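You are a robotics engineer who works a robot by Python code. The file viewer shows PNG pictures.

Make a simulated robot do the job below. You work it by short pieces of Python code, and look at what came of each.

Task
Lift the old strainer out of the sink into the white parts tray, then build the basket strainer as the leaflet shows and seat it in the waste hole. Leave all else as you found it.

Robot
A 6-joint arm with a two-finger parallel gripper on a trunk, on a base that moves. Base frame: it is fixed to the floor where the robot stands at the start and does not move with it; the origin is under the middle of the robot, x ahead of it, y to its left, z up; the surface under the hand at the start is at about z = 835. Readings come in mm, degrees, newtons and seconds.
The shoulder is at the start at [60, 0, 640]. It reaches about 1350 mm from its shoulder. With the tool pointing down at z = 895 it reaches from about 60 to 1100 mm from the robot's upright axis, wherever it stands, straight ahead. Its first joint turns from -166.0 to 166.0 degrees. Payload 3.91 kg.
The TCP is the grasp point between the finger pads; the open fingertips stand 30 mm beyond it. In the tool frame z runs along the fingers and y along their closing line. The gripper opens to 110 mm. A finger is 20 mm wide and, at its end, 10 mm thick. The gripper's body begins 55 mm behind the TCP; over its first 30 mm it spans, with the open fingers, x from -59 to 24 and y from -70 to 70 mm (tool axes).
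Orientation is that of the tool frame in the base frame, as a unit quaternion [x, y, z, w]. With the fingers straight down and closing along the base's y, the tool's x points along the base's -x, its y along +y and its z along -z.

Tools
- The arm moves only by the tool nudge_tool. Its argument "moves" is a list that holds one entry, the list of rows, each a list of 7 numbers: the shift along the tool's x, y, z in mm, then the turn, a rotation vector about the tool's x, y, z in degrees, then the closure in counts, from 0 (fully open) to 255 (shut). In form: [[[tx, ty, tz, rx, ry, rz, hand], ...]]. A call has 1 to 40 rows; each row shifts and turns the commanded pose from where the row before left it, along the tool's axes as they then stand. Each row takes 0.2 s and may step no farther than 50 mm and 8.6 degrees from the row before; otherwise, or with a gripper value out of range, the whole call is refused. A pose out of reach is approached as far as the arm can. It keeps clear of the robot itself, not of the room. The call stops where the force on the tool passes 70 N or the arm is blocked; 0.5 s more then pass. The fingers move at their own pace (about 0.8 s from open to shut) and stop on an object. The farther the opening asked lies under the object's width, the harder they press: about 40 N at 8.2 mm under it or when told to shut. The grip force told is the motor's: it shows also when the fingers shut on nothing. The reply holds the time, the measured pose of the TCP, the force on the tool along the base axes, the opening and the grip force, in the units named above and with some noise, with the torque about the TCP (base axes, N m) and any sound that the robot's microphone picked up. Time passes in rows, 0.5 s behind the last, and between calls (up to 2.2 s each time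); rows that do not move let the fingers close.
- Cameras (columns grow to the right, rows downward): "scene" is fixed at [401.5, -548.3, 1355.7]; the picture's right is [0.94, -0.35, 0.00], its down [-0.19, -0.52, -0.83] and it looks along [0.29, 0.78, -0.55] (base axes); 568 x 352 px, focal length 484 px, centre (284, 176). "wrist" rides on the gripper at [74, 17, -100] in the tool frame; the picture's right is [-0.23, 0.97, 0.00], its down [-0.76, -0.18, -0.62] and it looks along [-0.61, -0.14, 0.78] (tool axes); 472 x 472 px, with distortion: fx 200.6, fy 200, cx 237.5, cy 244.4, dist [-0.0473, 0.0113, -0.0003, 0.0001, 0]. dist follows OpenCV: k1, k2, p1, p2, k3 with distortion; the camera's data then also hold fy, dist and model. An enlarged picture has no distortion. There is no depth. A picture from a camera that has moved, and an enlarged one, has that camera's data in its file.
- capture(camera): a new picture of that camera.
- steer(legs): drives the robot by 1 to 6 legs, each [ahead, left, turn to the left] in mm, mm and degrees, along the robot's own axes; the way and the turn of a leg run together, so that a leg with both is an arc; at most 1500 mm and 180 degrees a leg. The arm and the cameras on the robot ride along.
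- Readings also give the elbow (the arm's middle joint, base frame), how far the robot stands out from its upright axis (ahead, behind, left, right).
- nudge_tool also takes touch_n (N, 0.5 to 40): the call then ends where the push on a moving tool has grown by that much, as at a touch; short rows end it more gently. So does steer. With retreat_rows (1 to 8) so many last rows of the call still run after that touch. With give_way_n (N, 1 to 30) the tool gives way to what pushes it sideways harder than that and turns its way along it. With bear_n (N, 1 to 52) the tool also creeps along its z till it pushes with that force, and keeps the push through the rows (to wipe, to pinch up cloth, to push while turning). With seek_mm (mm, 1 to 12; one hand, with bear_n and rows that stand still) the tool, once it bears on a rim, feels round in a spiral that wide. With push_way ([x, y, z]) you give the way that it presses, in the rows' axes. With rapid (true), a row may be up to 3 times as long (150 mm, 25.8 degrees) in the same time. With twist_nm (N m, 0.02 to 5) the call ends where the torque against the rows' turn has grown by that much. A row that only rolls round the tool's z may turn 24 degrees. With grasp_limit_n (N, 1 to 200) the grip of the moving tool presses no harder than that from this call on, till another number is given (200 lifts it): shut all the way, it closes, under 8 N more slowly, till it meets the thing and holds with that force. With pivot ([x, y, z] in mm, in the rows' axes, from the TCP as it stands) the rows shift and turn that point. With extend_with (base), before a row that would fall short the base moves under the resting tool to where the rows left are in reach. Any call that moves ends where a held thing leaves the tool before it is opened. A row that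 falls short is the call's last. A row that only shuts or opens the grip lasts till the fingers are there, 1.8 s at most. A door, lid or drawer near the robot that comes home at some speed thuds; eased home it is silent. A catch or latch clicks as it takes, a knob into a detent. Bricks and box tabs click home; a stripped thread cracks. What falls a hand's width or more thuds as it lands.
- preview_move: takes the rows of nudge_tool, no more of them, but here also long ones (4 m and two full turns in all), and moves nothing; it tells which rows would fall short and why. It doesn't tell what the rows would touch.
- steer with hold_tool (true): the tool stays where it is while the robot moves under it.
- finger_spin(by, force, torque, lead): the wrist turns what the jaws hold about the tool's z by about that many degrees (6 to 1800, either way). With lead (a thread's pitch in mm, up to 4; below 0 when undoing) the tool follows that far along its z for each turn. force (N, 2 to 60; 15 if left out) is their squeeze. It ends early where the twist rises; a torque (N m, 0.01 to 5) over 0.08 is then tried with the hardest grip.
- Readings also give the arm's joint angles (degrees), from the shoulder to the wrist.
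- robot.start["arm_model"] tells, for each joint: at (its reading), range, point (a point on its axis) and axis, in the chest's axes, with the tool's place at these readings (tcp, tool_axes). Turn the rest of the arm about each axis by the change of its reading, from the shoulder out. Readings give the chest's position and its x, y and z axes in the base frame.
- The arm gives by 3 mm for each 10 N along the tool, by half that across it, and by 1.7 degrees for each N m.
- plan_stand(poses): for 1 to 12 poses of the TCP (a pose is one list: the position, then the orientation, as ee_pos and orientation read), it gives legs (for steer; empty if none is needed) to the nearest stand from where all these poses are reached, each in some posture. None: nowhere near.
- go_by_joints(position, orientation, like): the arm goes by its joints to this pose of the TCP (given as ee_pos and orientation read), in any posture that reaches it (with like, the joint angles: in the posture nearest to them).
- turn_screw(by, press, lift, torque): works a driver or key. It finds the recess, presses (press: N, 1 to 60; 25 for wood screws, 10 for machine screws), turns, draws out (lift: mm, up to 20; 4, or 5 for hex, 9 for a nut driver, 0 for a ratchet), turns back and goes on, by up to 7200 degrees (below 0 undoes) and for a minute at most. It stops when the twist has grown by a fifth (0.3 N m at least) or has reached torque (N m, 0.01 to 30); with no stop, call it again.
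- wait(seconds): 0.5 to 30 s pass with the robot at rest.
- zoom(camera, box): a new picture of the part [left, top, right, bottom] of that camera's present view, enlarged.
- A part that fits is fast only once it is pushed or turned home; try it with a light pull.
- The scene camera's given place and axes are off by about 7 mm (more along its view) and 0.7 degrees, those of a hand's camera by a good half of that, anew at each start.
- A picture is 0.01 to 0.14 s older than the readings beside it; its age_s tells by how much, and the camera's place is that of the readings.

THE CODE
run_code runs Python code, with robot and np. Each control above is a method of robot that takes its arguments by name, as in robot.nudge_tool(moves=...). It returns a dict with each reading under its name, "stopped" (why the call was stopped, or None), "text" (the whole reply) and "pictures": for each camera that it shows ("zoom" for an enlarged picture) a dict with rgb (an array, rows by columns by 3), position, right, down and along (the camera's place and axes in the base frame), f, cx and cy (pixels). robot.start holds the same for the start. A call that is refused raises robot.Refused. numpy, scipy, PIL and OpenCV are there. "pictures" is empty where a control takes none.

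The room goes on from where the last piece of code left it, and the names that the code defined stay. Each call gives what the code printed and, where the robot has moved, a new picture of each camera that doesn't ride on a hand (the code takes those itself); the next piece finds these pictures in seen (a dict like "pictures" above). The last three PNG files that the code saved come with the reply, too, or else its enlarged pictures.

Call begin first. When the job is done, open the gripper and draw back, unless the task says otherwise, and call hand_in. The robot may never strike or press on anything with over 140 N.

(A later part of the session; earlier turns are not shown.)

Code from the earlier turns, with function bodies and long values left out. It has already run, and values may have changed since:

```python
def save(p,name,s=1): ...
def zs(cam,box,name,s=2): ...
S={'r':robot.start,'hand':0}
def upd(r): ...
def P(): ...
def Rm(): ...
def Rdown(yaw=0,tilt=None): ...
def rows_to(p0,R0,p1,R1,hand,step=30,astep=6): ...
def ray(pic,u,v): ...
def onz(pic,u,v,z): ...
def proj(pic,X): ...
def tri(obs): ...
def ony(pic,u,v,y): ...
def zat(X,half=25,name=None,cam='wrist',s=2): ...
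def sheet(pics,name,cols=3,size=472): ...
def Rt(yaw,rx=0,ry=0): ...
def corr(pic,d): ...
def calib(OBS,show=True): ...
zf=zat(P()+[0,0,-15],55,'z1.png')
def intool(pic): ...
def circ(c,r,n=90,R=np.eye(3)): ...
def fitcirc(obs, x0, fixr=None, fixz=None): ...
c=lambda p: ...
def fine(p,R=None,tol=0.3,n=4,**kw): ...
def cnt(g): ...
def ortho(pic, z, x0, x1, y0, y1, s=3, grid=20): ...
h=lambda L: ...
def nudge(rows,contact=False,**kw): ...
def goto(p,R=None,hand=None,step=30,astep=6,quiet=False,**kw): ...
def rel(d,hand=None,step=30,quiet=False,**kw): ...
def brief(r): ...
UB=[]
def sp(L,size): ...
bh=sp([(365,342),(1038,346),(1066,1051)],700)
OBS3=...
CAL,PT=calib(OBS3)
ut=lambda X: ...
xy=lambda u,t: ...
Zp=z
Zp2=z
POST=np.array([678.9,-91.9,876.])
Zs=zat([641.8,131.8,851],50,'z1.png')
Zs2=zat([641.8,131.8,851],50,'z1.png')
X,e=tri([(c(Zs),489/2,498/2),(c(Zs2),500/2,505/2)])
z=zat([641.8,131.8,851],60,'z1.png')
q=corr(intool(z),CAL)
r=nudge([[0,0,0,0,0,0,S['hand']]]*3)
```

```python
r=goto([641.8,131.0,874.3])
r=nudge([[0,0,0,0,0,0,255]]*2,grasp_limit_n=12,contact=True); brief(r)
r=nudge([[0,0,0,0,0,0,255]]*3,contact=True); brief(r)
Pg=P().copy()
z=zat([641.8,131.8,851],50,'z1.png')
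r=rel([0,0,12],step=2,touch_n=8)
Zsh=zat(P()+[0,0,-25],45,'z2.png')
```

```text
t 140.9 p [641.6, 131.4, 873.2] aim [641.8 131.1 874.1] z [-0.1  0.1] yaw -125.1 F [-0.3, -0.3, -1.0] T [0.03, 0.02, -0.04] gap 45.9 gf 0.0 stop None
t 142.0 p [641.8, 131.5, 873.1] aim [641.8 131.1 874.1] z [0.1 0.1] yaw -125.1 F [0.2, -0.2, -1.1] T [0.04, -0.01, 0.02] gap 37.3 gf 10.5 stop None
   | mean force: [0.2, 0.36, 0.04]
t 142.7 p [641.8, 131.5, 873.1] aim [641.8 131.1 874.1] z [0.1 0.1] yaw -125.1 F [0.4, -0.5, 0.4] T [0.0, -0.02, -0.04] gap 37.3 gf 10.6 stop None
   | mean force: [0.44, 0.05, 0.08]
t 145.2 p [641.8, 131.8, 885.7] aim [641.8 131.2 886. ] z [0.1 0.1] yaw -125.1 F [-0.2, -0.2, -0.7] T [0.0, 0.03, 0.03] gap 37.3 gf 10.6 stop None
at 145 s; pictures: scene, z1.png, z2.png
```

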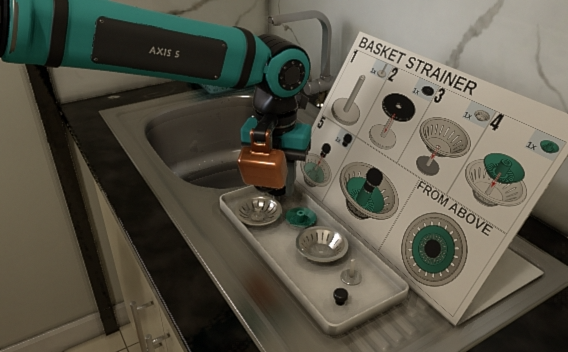

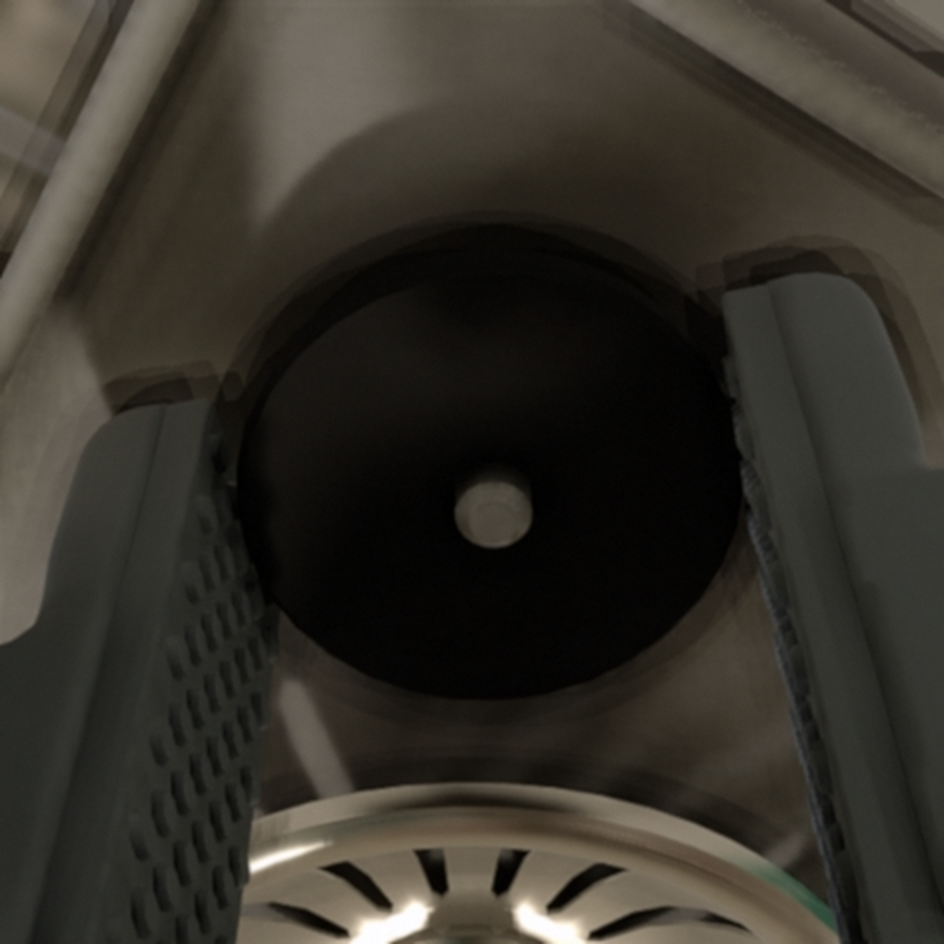

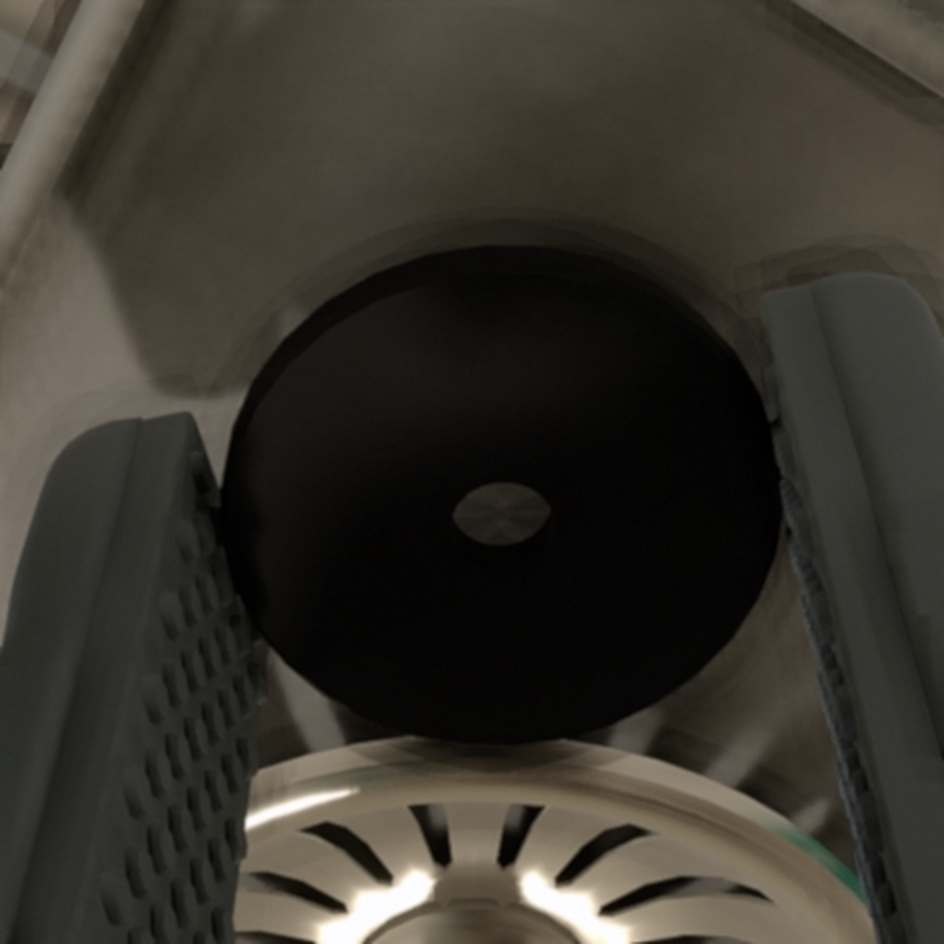

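```python
q=corr(intool(Zsh),CAL)
for zt in (23,24.4,26): print(zt,onz(q,502/2,514/2,zt+1.8),fitcirc([(q,h([(222,505),(782,495),(500,743),(320,690),(680,690),(500,273)]))],[0,0,26,19],fixz=zt))
rel([0,0,60],step=10)
goto([650,-60,945],Rdown(-80),step=20)
W=[]
for yaw in (-80,10,100):
    R=Rdown(yaw)
    if yaw!=-80: goto([650,-85,935],R,astep=8,quiet=True)
    goto(POST-R[:,0]*30+[0,0,48 if yaw!=10 else 55],R,step=15,touch_n=10); upd(robot.wait(seconds=0.5))
    W.append(zat(POST-[0,0,12],50))
    rel([0,0,12],quiet=True)
sheet(W,'z1.png',2,700)
```

```text
23 [-0.31 -0.24 24.8 ] (array([-0.27, -0.26, 26.  , 18.88]), array([ 0.09,  0.12, -0.21,  0.08,  0.05, -0.14]))
24.4 [-1.17 -0.42 26.2 ] (array([-1.14, -0.45, 25.87, 19.1 ]), array([ 0.09,  0.12, -0.21,  0.09,  0.05, -0.14]))
26 [-2.15 -0.62 27.8 ] (array([-2.14, -0.66, 26.  , 19.35]), array([ 0.1 ,  0.12, -0.21,  0.09,  0.05, -0.14]))
t 146.9 p [640.9, 130.4, 946.6] aim [641.6 131.1 946.1] z [0.1 0.1] yaw -125.1 F [-0.7, -0.7, -0.4] T [0.01, 0.0, 0.0] gap 37.3 gf 10.4 stop None
t 150.1 p [650.0, -59.1, 945.9] aim [650.  -59.8 945.2] z [-0.  -0.4] yaw -80.2 F [0.2, 0.1, 0.2] T [-0.01, 0.01, 0.01] gap 37.3 gf 10.7 stop None
t 153.5 p [683.4, -122.7, 923.7] aim [ 684.  -121.7  923.9] z [-0.1 -0.2] yaw -80.2 F [0.0, -0.7, -0.2] T [-0.03, 0.03, 0.0] gap 37.3 gf 10.5 stop None
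t 160.6 p [708.8, -87.0, 931.0] aim [708.5 -86.8 931. ] z [-0.1  0.1] yaw 9.9 F [0.2, -0.8, 0.3] T [0.0, 0.0, 0.0] gap 37.3 gf 10.2 stop None
t 166.8 p [673.7, -62.1, 924.4] aim [673.7 -62.3 924.1] z [ 0.1 -0.1] yaw 100.0 F [0.1, -0.4, -0.7] T [0.0, 0.01, -0.01] gap 37.3 gf 9.5 stop None
at 168 s; pictures: scene, z1.png
```

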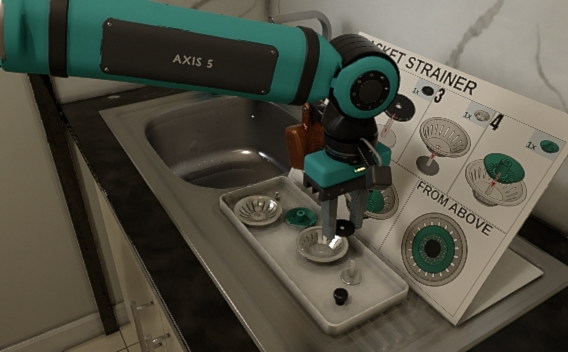

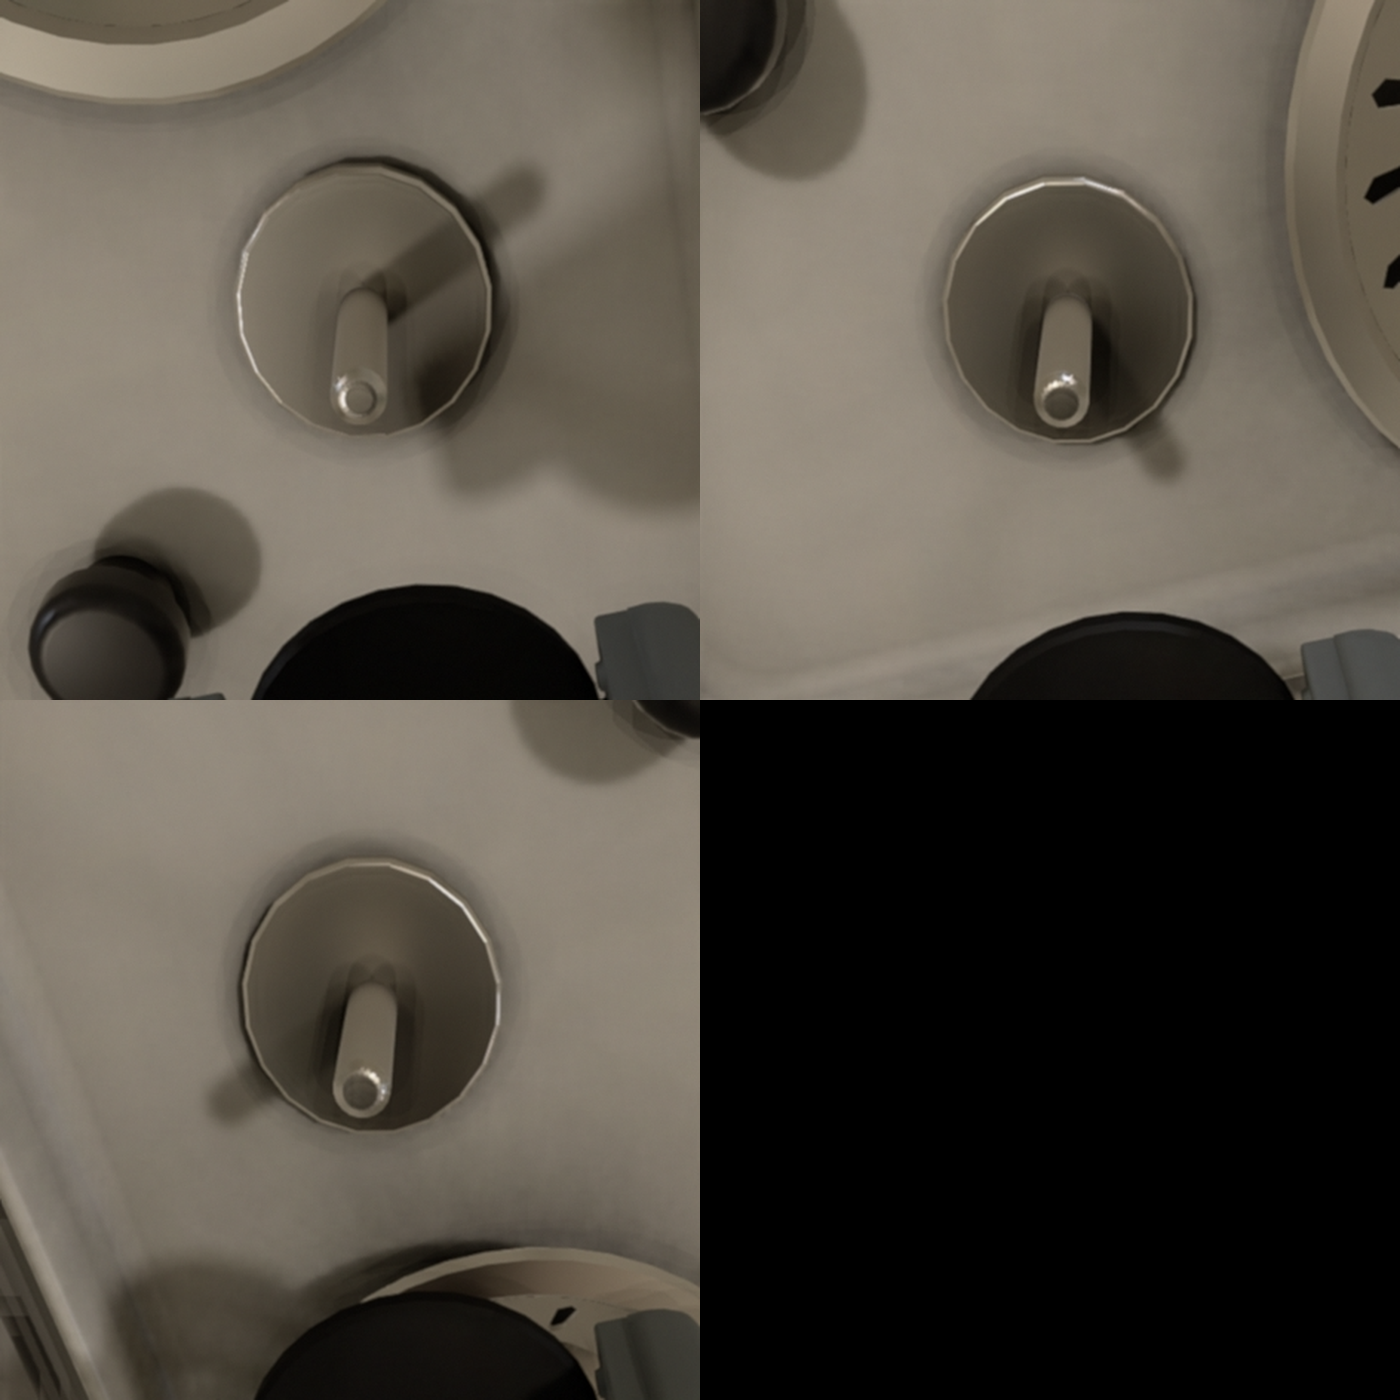

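```python
tp=sp([(359,398),(1061,403),(361,1092)],700)
print(tri([(c(w),*p) for w,p in zip(W,tp)]))
OBS4=OBS3+[(w,'tip2',*p) for w,p in zip(W,tp)]+[(Zp2,'tip2',494/2,622/2),(Zp,'tip',483/2,511/2),(Zs,'peg',489/2,498/2),(Zs2,'peg',500/2,505/2)]
CAL,PT=calib(OBS4)
print('foot',fitcirc([(c(W[0]),sp([(241,300),(490,300),(365,168),(365,434)],700)),(c(W[1]),sp([(946,315),(1192,312),(1068,181),(1068,441)],700)),(c(W[2]),sp([(246,995),(498,995),(372,865),(372,1130)],700))],[679,-92,842,16]))
print('seal',fitcirc([(c(Zs),h([(277,462),(703,462),(490,660),(340,600),(640,600)])),(c(Zs2),h([(278,465),(721,455),(500,675),(345,615),(655,612)]))],[641,131,851,19]))
q=corr(intool(Zsh),CAL)
for zt in (22,23,24.4): print(zt,onz(q,502/2,514/2,zt+1.8),fitcirc([(q,h([(222,505),(782,495),(500,743),(320,690),(680,690),(500,273)]))],[0,0,26,19],fixz=zt))
q=corr(intool(zf),CAL); print([onz(q,u/2,v/2,30) for u,v in [(336,357),(643,294),(395,525)]])
```

```text
(array([679.06, -92.12, 874.96]), [0.49, 0.74, 0.53])
d [-1.41 -2.6   3.31 -0.04 -0.04 -0.1 ] sd [0.29 0.73 0.77 0.12 0.08 0.06]
bh [660.86 -26.8  838.78] [0.21 0.25 0.96]
hub [657.28  58.1  859.94] [0.33 0.21 0.97]
peg [642.38 131.6  853.57] [0.17 0.17 0.88]
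pin [630.96 413.76 641.16] [0.16 0.15 0.64]
tip [ 707.66 -120.39  875.26] [0.21 0.23 0.87]
tip2 [678.99 -92.01 875.59] [0.15 0.17 0.96]
res mm [-0.47  0.52  0.29 -1.26  0.19 -0.73 -0.04  0.79  0.8  -0.23  0.64  0.03 -0.28 -1.04 -0.9   0.11  0.32  0.62  0.24  0.15 -0.11 -0.28  0.17 -0.32
 -0.15 -0.1  -0.11 -0.21  0.96  0.75 -0.22  0.1  -0.06 -0.17 -0.47  0.58 -0.06 -0.11 -0.04 -0.54 -0.38  0.37  0.33  0.45  0.28  0.02 -0.56 -0.67
 -0.12  0.81 -0.07 -0.04  0.58 -0.94 -0.04  1.28 -0.15  0.17]
foot (array([678.76, -92.09, 841.71,  15.52]), array([ 0.14, -0.38, -0.03,  0.05, -0.35,  0.79, -0.5 ,  0.61, -0.24,  0.33,  0.3 , -0.72]))
seal (array([641.74, 131.06, 848.46,  18.99]), array([-0.08,  0.12,  0.17, -0.23, -0.03, -0.09,  0.21,  0.22, -0.19, -0.11]))
22 [ 0.51  0.03 23.8 ] (array([ 0.57,  0.  , 25.5 , 18.55]), array([ 0.09,  0.12, -0.2 ,  0.09,  0.04, -0.14]))
23 [-0.1 -0.1 24.8] (array([-0.06, -0.13, -6.2 , 18.71]), array([ 0.09,  0.12, -0.2 ,  0.09,  0.04, -0.14]))
24.4 [-0.96 -0.29 26.2 ] (array([-0.93, -0.31, 25.11, 18.93]), array([ 0.09,  0.12, -0.21,  0.09,  0.04, -0.14]))
[array([  9.43, -13.14,  30.  ]), array([ 9.32, 12.81, 30.  ]), array([ -8.06, -12.79,  30.  ])]
at 168 s; pictures: none, as the robot has not moved
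```

```python
POST=np.array([678.9,-92.05,875.3]); H=np.array([-0.6,-0.2,28.3])
R=Rdown(100)
def over(H,gap,R): return POST+[0,0,gap]-R@H
goto(over(H,14,R),R,step=10)
goto(over(H,3,R),R,step=3,touch_n=5)
r=nudge([[0,0,0,0,0,0,255]]*3); brief(r)
print('tip in tool',Rm().T@(POST-P()))
z=zat(POST,42,'z1.png'); print(proj(c(z),[POST,POST-[0,0,33.5]])*2)
zo=zat(POST,30,'z2.png',cam='scene')
```

```text
t 169.3 p [679.3, -91.2, 917.2] aim [678.9 -92.4 917.5] z [ 0. -0.] yaw 100.1 F [0.6, -0.1, -0.4] T [-0.03, -0.01, 0.02] gap 37.3 gf 9.7 stop None
t 170.5 p [678.3, -93.1, 907.4] aim [678.7 -92.8 906.8] z [ 0.1 -0.1] yaw 100.1 F [-0.4, -0.2, -0.3] T [0.02, 0.01, 0.0] gap 37.3 gf 10.3 stop None
t 171.2 p [678.2, -93.1, 907.4] aim [678.6 -92.8 906.9] z [ 0.1 -0.1] yaw 100.1 F [-0.2, -0.1, -1.4] T [0.01, -0.01, 0.01] gap 37.3 gf 10.3 stop None
   | mean force: [0.58, 0.01, 0.09]
tip in tool [-0.96 -0.83 32.1 ]
[[490.61 508.54]
 [487.79 289.14]]
at 171 s; pictures: scene, z1.png, z2.png
```

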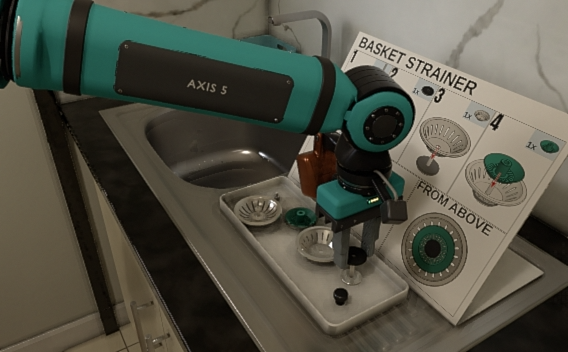

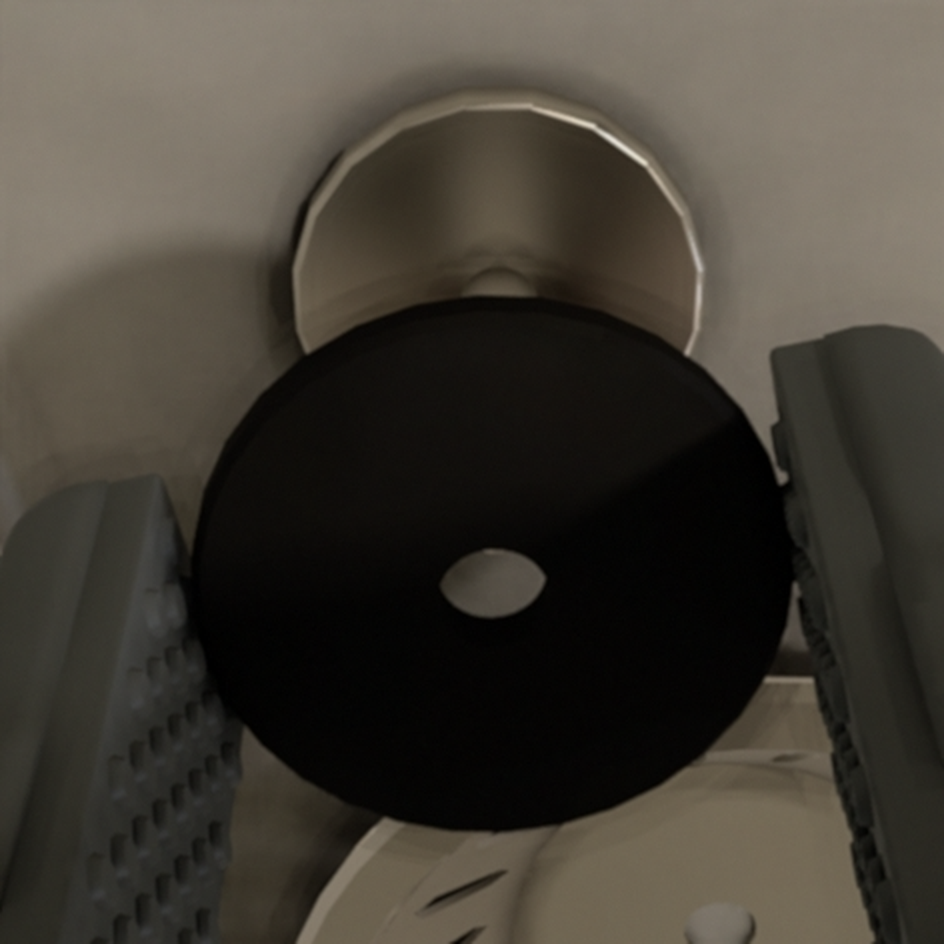

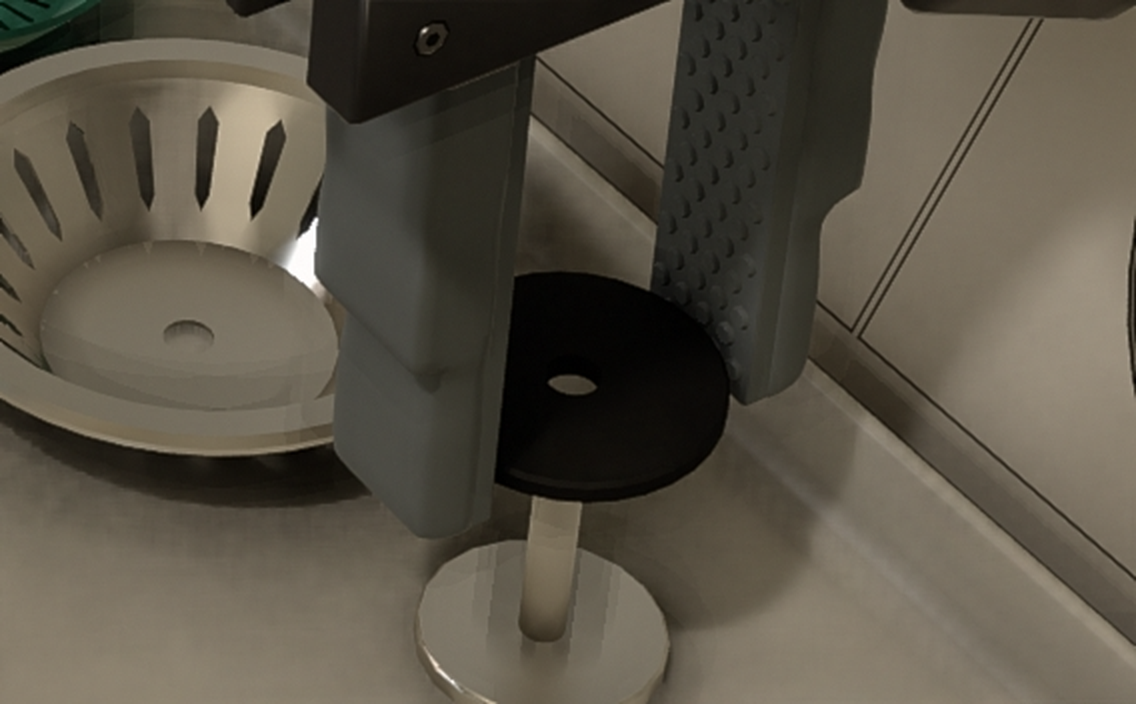

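```python
r=rel([0,0,-8],step=1,touch_n=4)
z=zat(POST,42,'z1.png'); print(proj(c(z),[POST,POST-[0,0,33.5]])*2)
zo=zat(POST,30,'z2.png',cam='scene')
```

```text
t 173.3 p [679.7, -91.7, 898.8] aim [678.8 -92.6 898.9] z [ 0.1 -0.1] yaw 100.1 F [0.1, 0.3, 0.6] T [0.0, -0.01, -0.01] gap 37.3 gf 10.2 stop None
[[492.4  509.91]
 [490.78 269.01]]
at 173 s; pictures: scene, z1.png, z2.png
```

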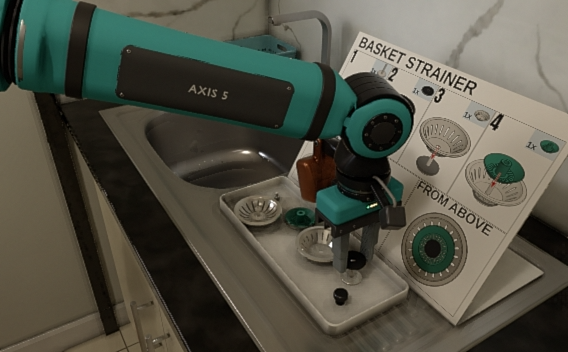

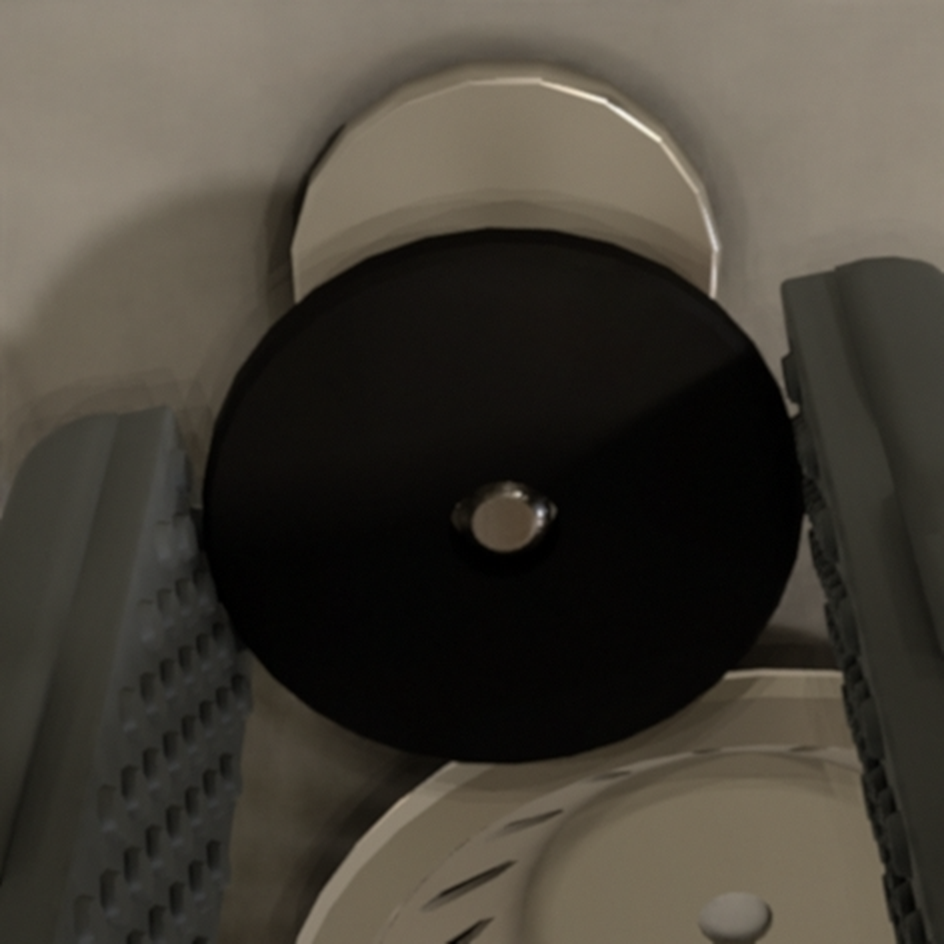

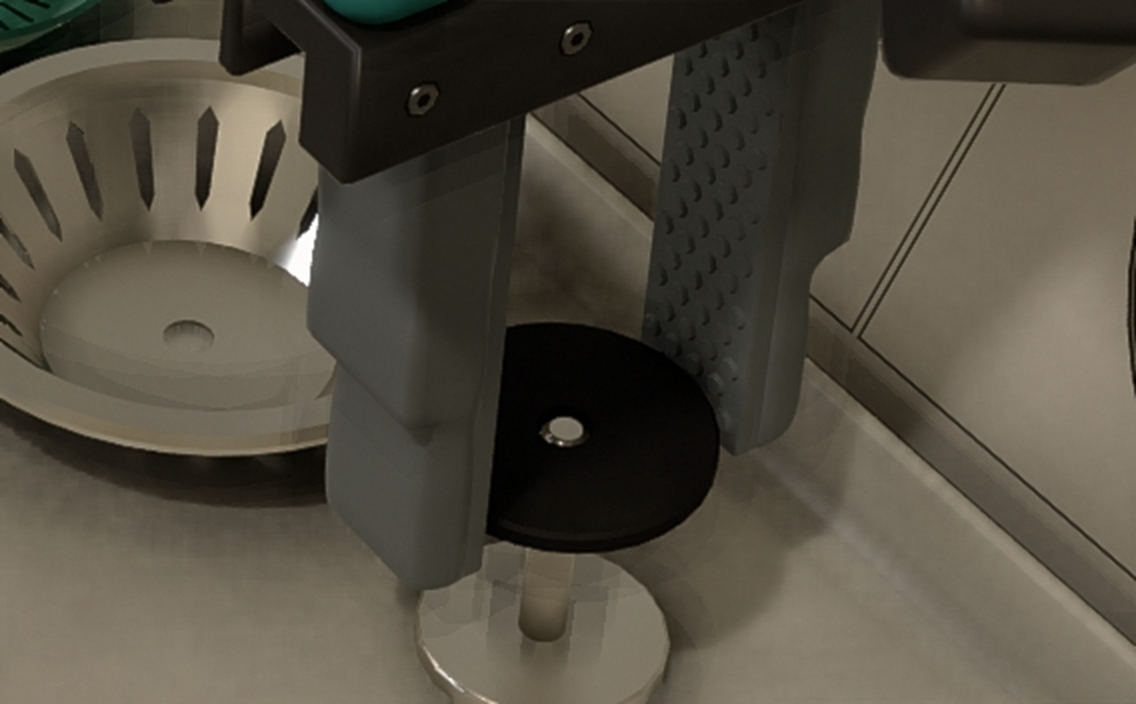

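```python
r=goto([679.2,-92.3,876],step=2,touch_n=5)
z=zat(POST-[0,0,20],50,'z1.png')
if not r['stopped']:
    r=goto([679.2,-92.3,868.5],step=1,touch_n=4)
    r=nudge([[0,0,0,0,0,0,255]]*3,contact=True); brief(r)
zo=zat(POST-[0,0,15],30,'z2.png',cam='scene')
```

```text
t 176.1 p [678.6, -93.0, 877.0] aim [679.1 -92.4 876.2] z [ 0.1 -0.1] yaw 100.1 F [-0.4, -1.1, -1.3] T [-0.01, 0.01, -0.02] gap 37.3 gf 10.8 stop None
t 177.9 p [679.9, -92.7, 870.2] aim [679.3 -92.4 868.8] z [ 0.1 -0.1] yaw 100.1 F [1.1, 1.0, 4.5] T [-0.02, 0.06, -0.02] gap 37.3 gf 9.9 stop None
t 178.6 p [679.9, -92.7, 870.2] aim [679.3 -92.4 868.8] z [-0.1 -0.1] yaw 100.1 F [1.0, 0.8, 4.3] T [-0.03, 0.09, 0.0] gap 37.3 gf 10.5 stop None
   | mean force: [0.63, -0.22, 4.43]
at 179 s; pictures: scene, z1.png, z2.png
```

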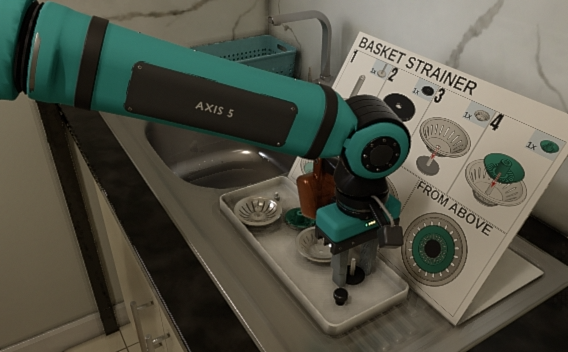

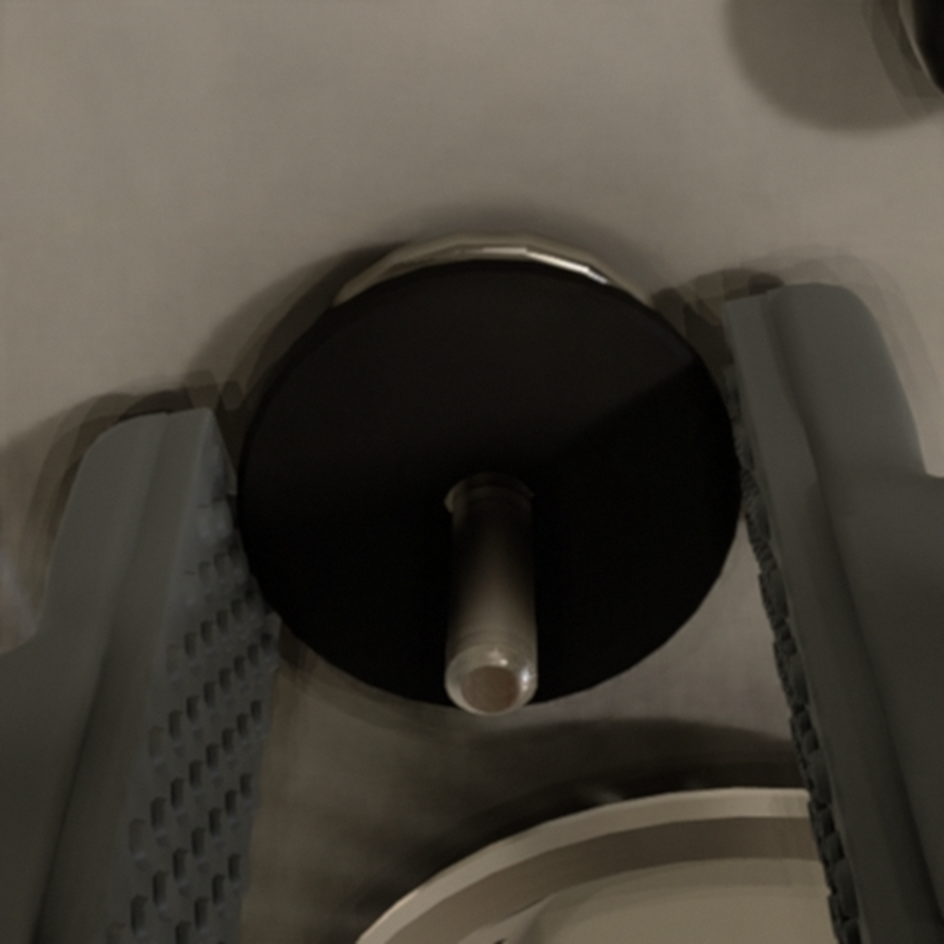

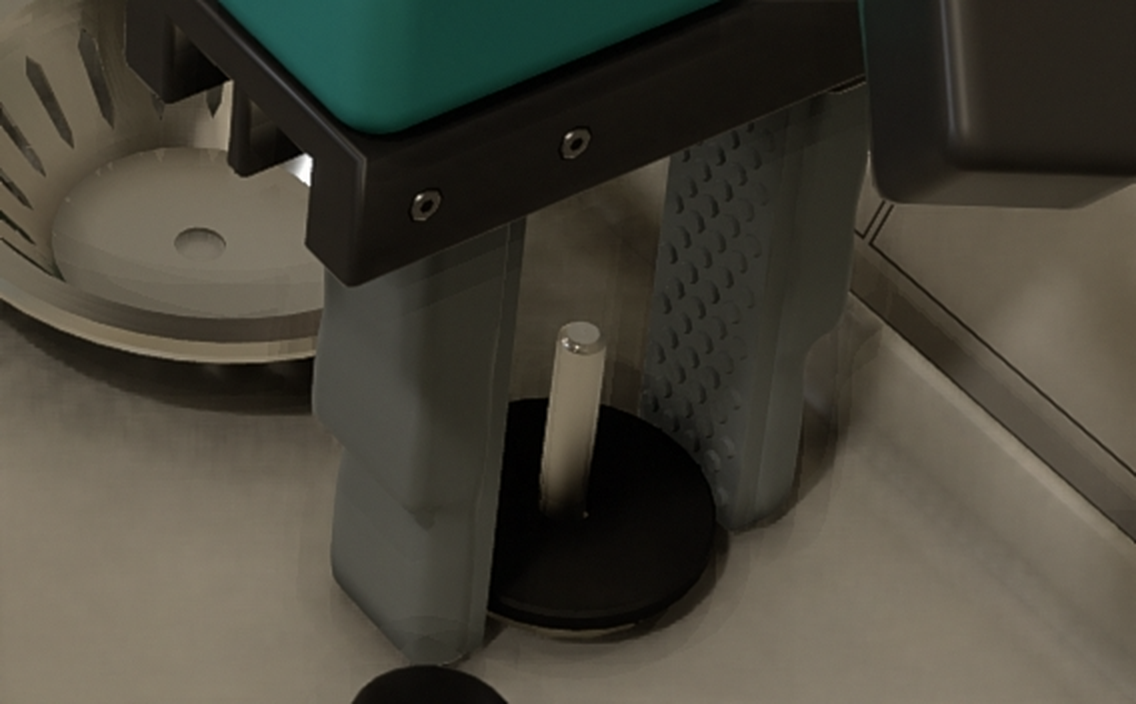

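```python
r=rel([0,0,1],contact=True,quiet=True)
r=nudge([[0,0,0,0,0,0,cnt(45)]]*3); brief(r)
r=rel([0,0,45],step=6)
upd(robot.wait(seconds=0.5))
Wp=[zat(POST-[0,0,15],45,'z1.png')]
BK=np.array([660.8,-26.6,857.])
goto([660,-40,935],Rdown(130),hand=cnt(92),step=15)
goto([*BK[:2],915],Rdown(167),step=10)
upd(robot.wait(seconds=0.5))
Zb=zat(BK-[0,0,8],85,'z2.png'); print(proj(c(Zb),[PT['bh']])*2)
```

```text
t 179.9 p [679.9, -92.8, 870.4] aim [679.5 -92.5 870. ] z [0.  0.6] yaw 100.1 F [0.8, -0.2, 1.4] T [-0.01, -0.01, 0.03] gap 45.4 gf 0.0 stop None
   | mean force: [0.54, 0.26, 2.3]
t 182.0 p [679.3, -92.5, 914.0] aim [679.4 -92.5 914.8] z [0.  0.6] yaw 100.1 F [1.1, 0.1, 0.9] T [0.0, 0.01, 0.0] gap 45.5 gf 0.0 stop None
t 183.9 p [659.5, -39.9, 933.7] aim [659.9 -40.  934.7] z [ 0.  -0.3] yaw 130.2 F [-0.3, -0.1, 0.6] T [0.01, 0.02, 0.0] gap 91.7 gf 0.1 stop None
t 185.8 p [661.2, -25.9, 915.1] aim [660.9 -26.5 915. ] z [0.4 0.2] yaw 167.1 F [0.3, 0.4, 0.1] T [-0.01, 0.01, -0.02] gap 91.7 gf 0.1 stop None
[[481.45 461.12]]
at 186 s; pictures: scene, z1.png, z2.png
```

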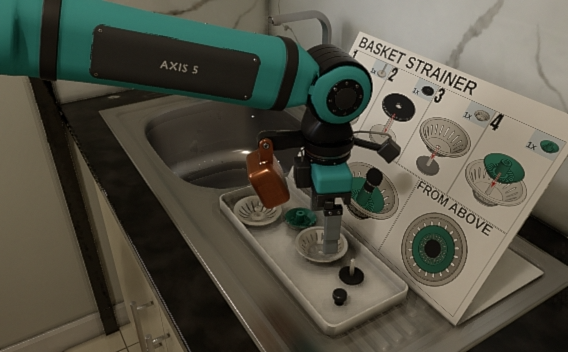

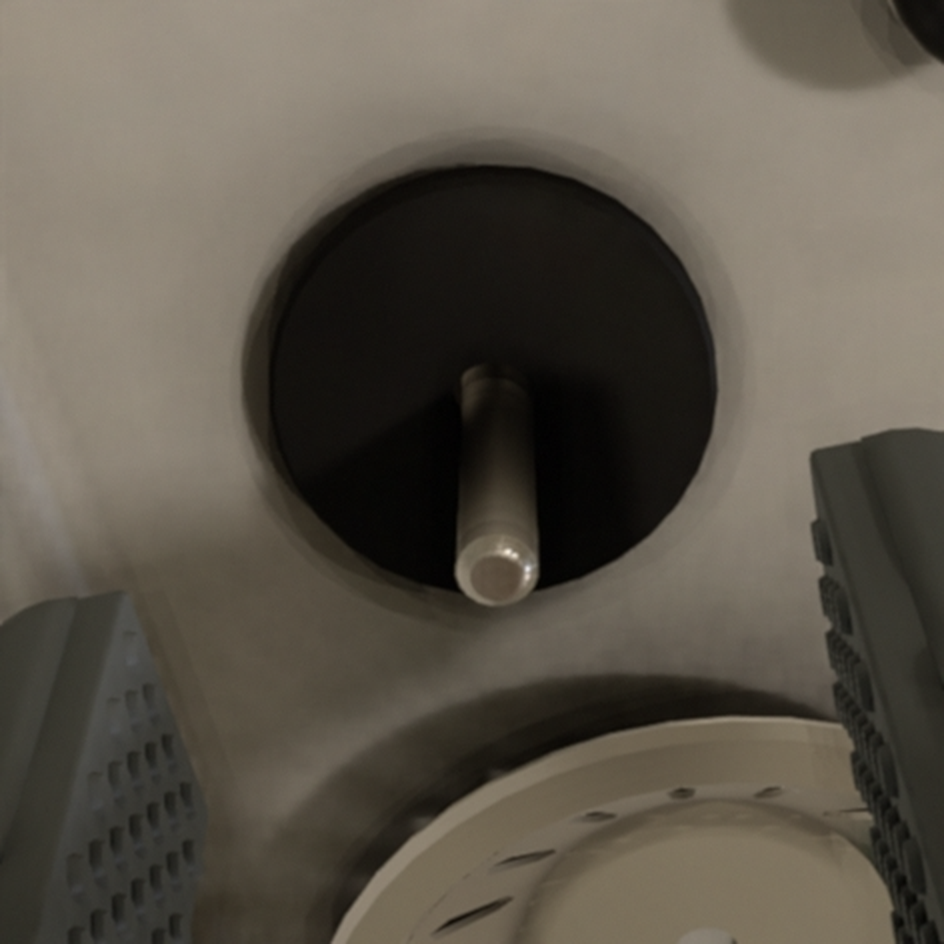

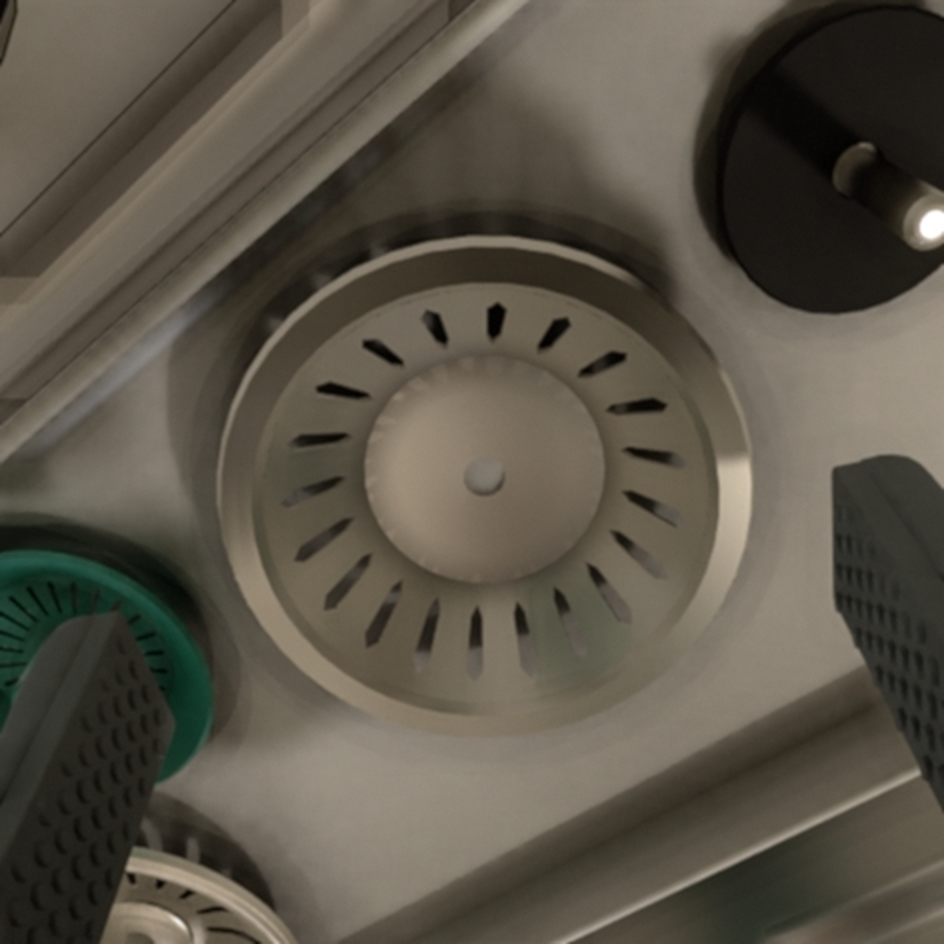

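```python
OBS5=OBS4+[(Zb,'bh',484/2,475/2),(Zb,'tip3',932/2,224/2),(Wp[0],'tip3',496/2,576/2)]
CAL,PT=calib(OBS5)
print('basket rim',fitcirc([(c(UB[0]),sp([(385,105),(120,365),(628,340),(360,597)],700)),(c(UB[1]),sp([(1205,102),(1378,270),(822,440),(1000,170)],700)),(c(UB[3]),sp([(763,1030),(1070,1384)],700)),(c(Zb),h([(218,485),(752,480),(490,238),(485,736)]))],[660,-28,860,42]))
print(fitcirc([(c(Zb),h([(218,485),(752,480),(490,238),(485,736)]))],[660,-28,860,42],fixr=41.5))
for z_ in (837.5,839,841): print(onz(c(Zb),484/2,475/2,z_),onz(c(UB[0]),*bh[0],z_))
zo=zat(BK-[0,0,8],36,'z2.png',cam='scene')
```

```text
d [-1.54 -2.51  2.69 -0.06  0.01 -0.1 ] sd [0.29 0.73 0.77 0.12 0.08 0.05]
bh [660.16 -26.89 840.55] [0.25 0.18 1.02]
hub [657.09  58.17 860.45] [0.33 0.22 0.97]
peg [642.3  131.7  853.97] [0.19 0.17 0.88]
pin [630.97 413.8  641.15] [0.16 0.15 0.63]
tip [ 707.65 -120.29  875.6 ] [0.22 0.22 0.87]
tip2 [678.99 -91.96 875.57] [0.15 0.17 0.95]
tip3 [678.54 -92.67 874.41] [0.19 0.21 0.97]
res mm [-0.46  0.56  0.27 -1.18  0.19 -0.72 -0.09  0.78  0.82 -0.25  0.67  0.05 -0.26 -1.   -0.89  0.15  0.34  0.65  0.16  0.11 -0.31 -0.16  0.28 -0.31
 -0.16 -0.08 -0.12 -0.23  1.01  0.79 -0.27  0.1  -0.07 -0.19 -0.54  0.59  0.51 -0.06 -0.67 -0.37 -0.38  0.41  0.36  0.44  0.34  0.04 -0.45 -0.57
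 -0.07  0.95 -0.05 -0.08  0.62 -0.73  0.09  1.45 -0.26  0.32 -0.04 -1.06 -0.   -0.04  0.05  0.02]
basket rim (array([659.92, -26.78, 859.04,  40.69]), array([ 0.46, -0.42,  0.67, -0.07, -0.25, -1.03,  0.97, -0.15, -0.69,  0.36, -0.14, -0.32, -0.37,  0.97]))
(array([658.1 , -25.85, 856.38,  42.  ]), array([-0.21, -0.22,  0.25,  0.18]))
[657.91 -25.9  837.5 ] [660.79 -26.21 837.5 ]
[658.53 -26.18 839.  ] [660.21 -26.29 839.  ]
[659.35 -26.55 841.  ] [659.45 -26.4  841.  ]
at 186 s; pictures: z2.png
```

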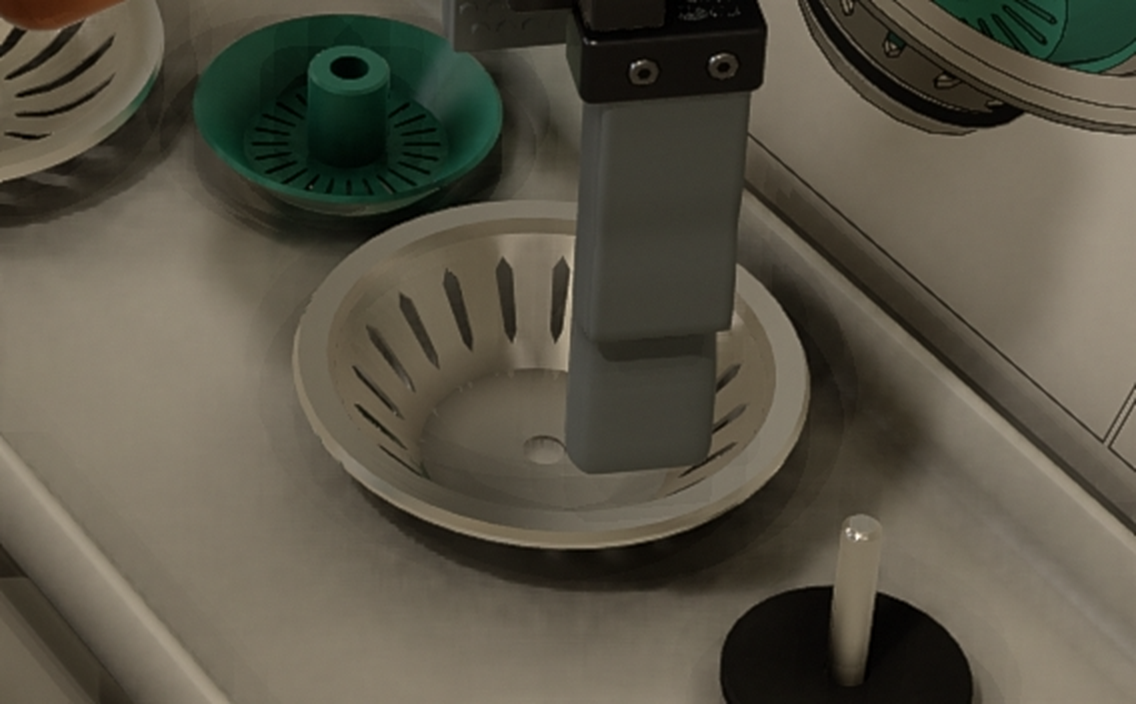

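```python
goto([659.3,-26.5,895],Rdown(167),step=6,touch_n=6)
goto([659.3,-26.5,882],Rdown(167),step=2,touch_n=5)
Zb2=zat(BK-[0,0,8],100,'z1.png')
zo=zat(BK-[0,0,0],40,'z2.png',cam='scene')
```

```text
t 187.7 p [659.7, -26.8, 894.3] aim [659.4 -26.6 894.9] z [0.3 0.2] yaw 167.1 F [-0.2, -0.2, 0.2] T [-0.01, 0.0, 0.0] gap 91.7 gf 0.0 stop None
t 189.6 p [659.4, -25.9, 883.5] aim [659.3 -26.4 882.3] z [-0.2  0.4] yaw 167.1 F [-0.1, 0.7, -0.4] T [-0.01, -0.03, -0.03] gap 91.7 gf 0.1 stop None
at 190 s; pictures: scene, z1.png, z2.png
```

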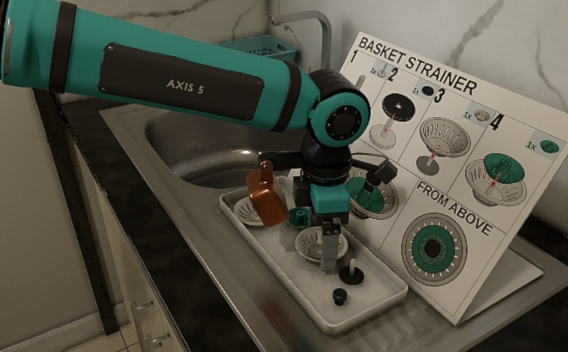

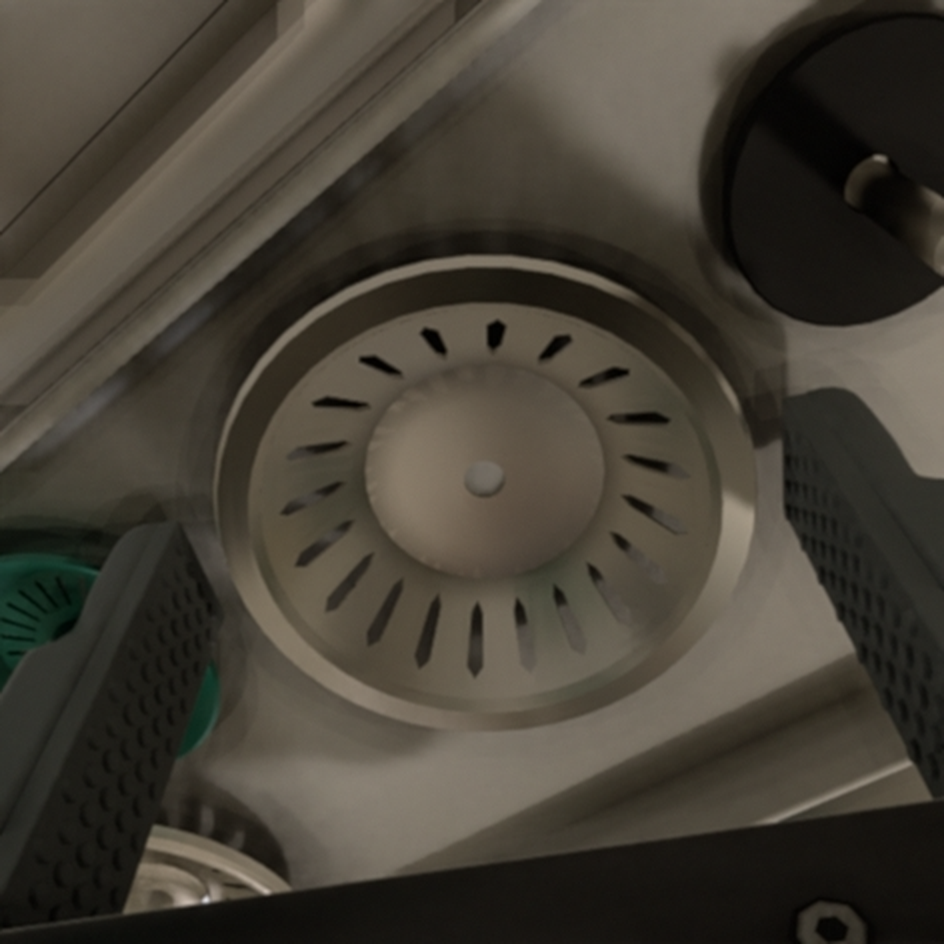

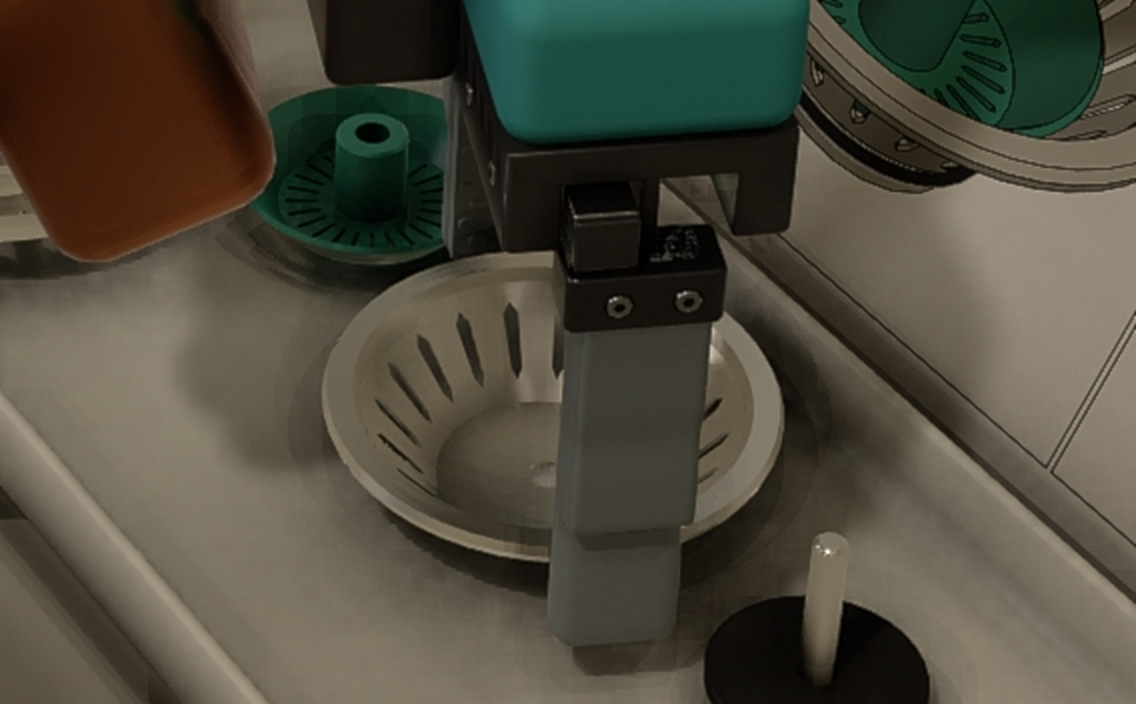

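```python
q=corr(intool(Zb2),CAL)
rimpts=h([(215,490),(756,490),(485,729),(300,665),(675,660),(490,266)])
for zt in (24,25,26,27): print(zt,fitcirc([(q,rimpts)],[0,0,26,41],fixz=zt),onz(q,484/2,479/2,zt+18.5))
r=goto([659.3,-26.4,880.5],touch_n=5)
r=nudge([[0,0,0,0,0,0,255]]*2,grasp_limit_n=15,contact=True); brief(r)
r=nudge([[0,0,0,0,0,0,255]]*3,contact=True); brief(r)
Pg=P().copy()
r=rel([0,0,12],step=3)
Zbh=zat(P()+[0,0,-35],90,'z1.png')
Zbh2=zat(P()+[0,0,-40],39,'z2.png')
```

```text
24 (array([-0.93,  0.41, 26.  , 40.94]), array([ 0.26,  0.12,  0.05, -0.21, -0.04, -0.18])) [-0.82  0.44 42.5 ]
25 (array([-1.56,  0.28, 26.  , 41.28]), array([ 0.26,  0.12,  0.05, -0.21, -0.04, -0.19])) [-1.36  0.33 43.5 ]
26 (array([-2.18,  0.16, 25.99, 41.62]), array([ 0.26,  0.13,  0.05, -0.21, -0.04, -0.19])) [-1.9   0.22 44.5 ]
27 (array([-2.81,  0.03, 26.  , 41.96]), array([ 0.26,  0.13,  0.05, -0.22, -0.04, -0.19])) [-2.44  0.12 45.5 ]
t 190.2 p [658.9, -26.6, 881.3] aim [659.2 -26.4 880.7] z [-0.2  0.4] yaw 167.1 F [-0.2, -0.2, 0.1] T [0.01, 0.01, 0.0] gap 91.7 gf 0.1 stop None
t 192.0 p [659.6, -26.2, 879.5] aim [659.2 -26.4 880.7] z [-0.1  0.2] yaw 167.1 F [0.0, -0.2, 0.7] T [0.01, -0.02, -0.01] gap 81.2 gf 11.9 stop None
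   | mean force: [0.02, -0.03, 0.35]
t 193.3 p [659.3, -26.1, 879.6] aim [659.2 -26.4 880.7] z [-0.2  0.3] yaw 167.0 F [0.5, -0.3, 0.3] T [0.04, -0.04, -0.03] gap 81.2 gf 11.7 stop None
   | mean force: [-0.11, -0.03, 0.43]
t 194.7 p [658.6, -26.3, 892.6] aim [659.1 -26.4 892.6] z [-0.2  0. ] yaw 167.0 F [-0.8, 0.0, 0.2] T [-0.03, 0.01, 0.0] gap 81.1 gf 11.9 stop None
at 195 s; pictures: scene, z1.png, z2.png
```

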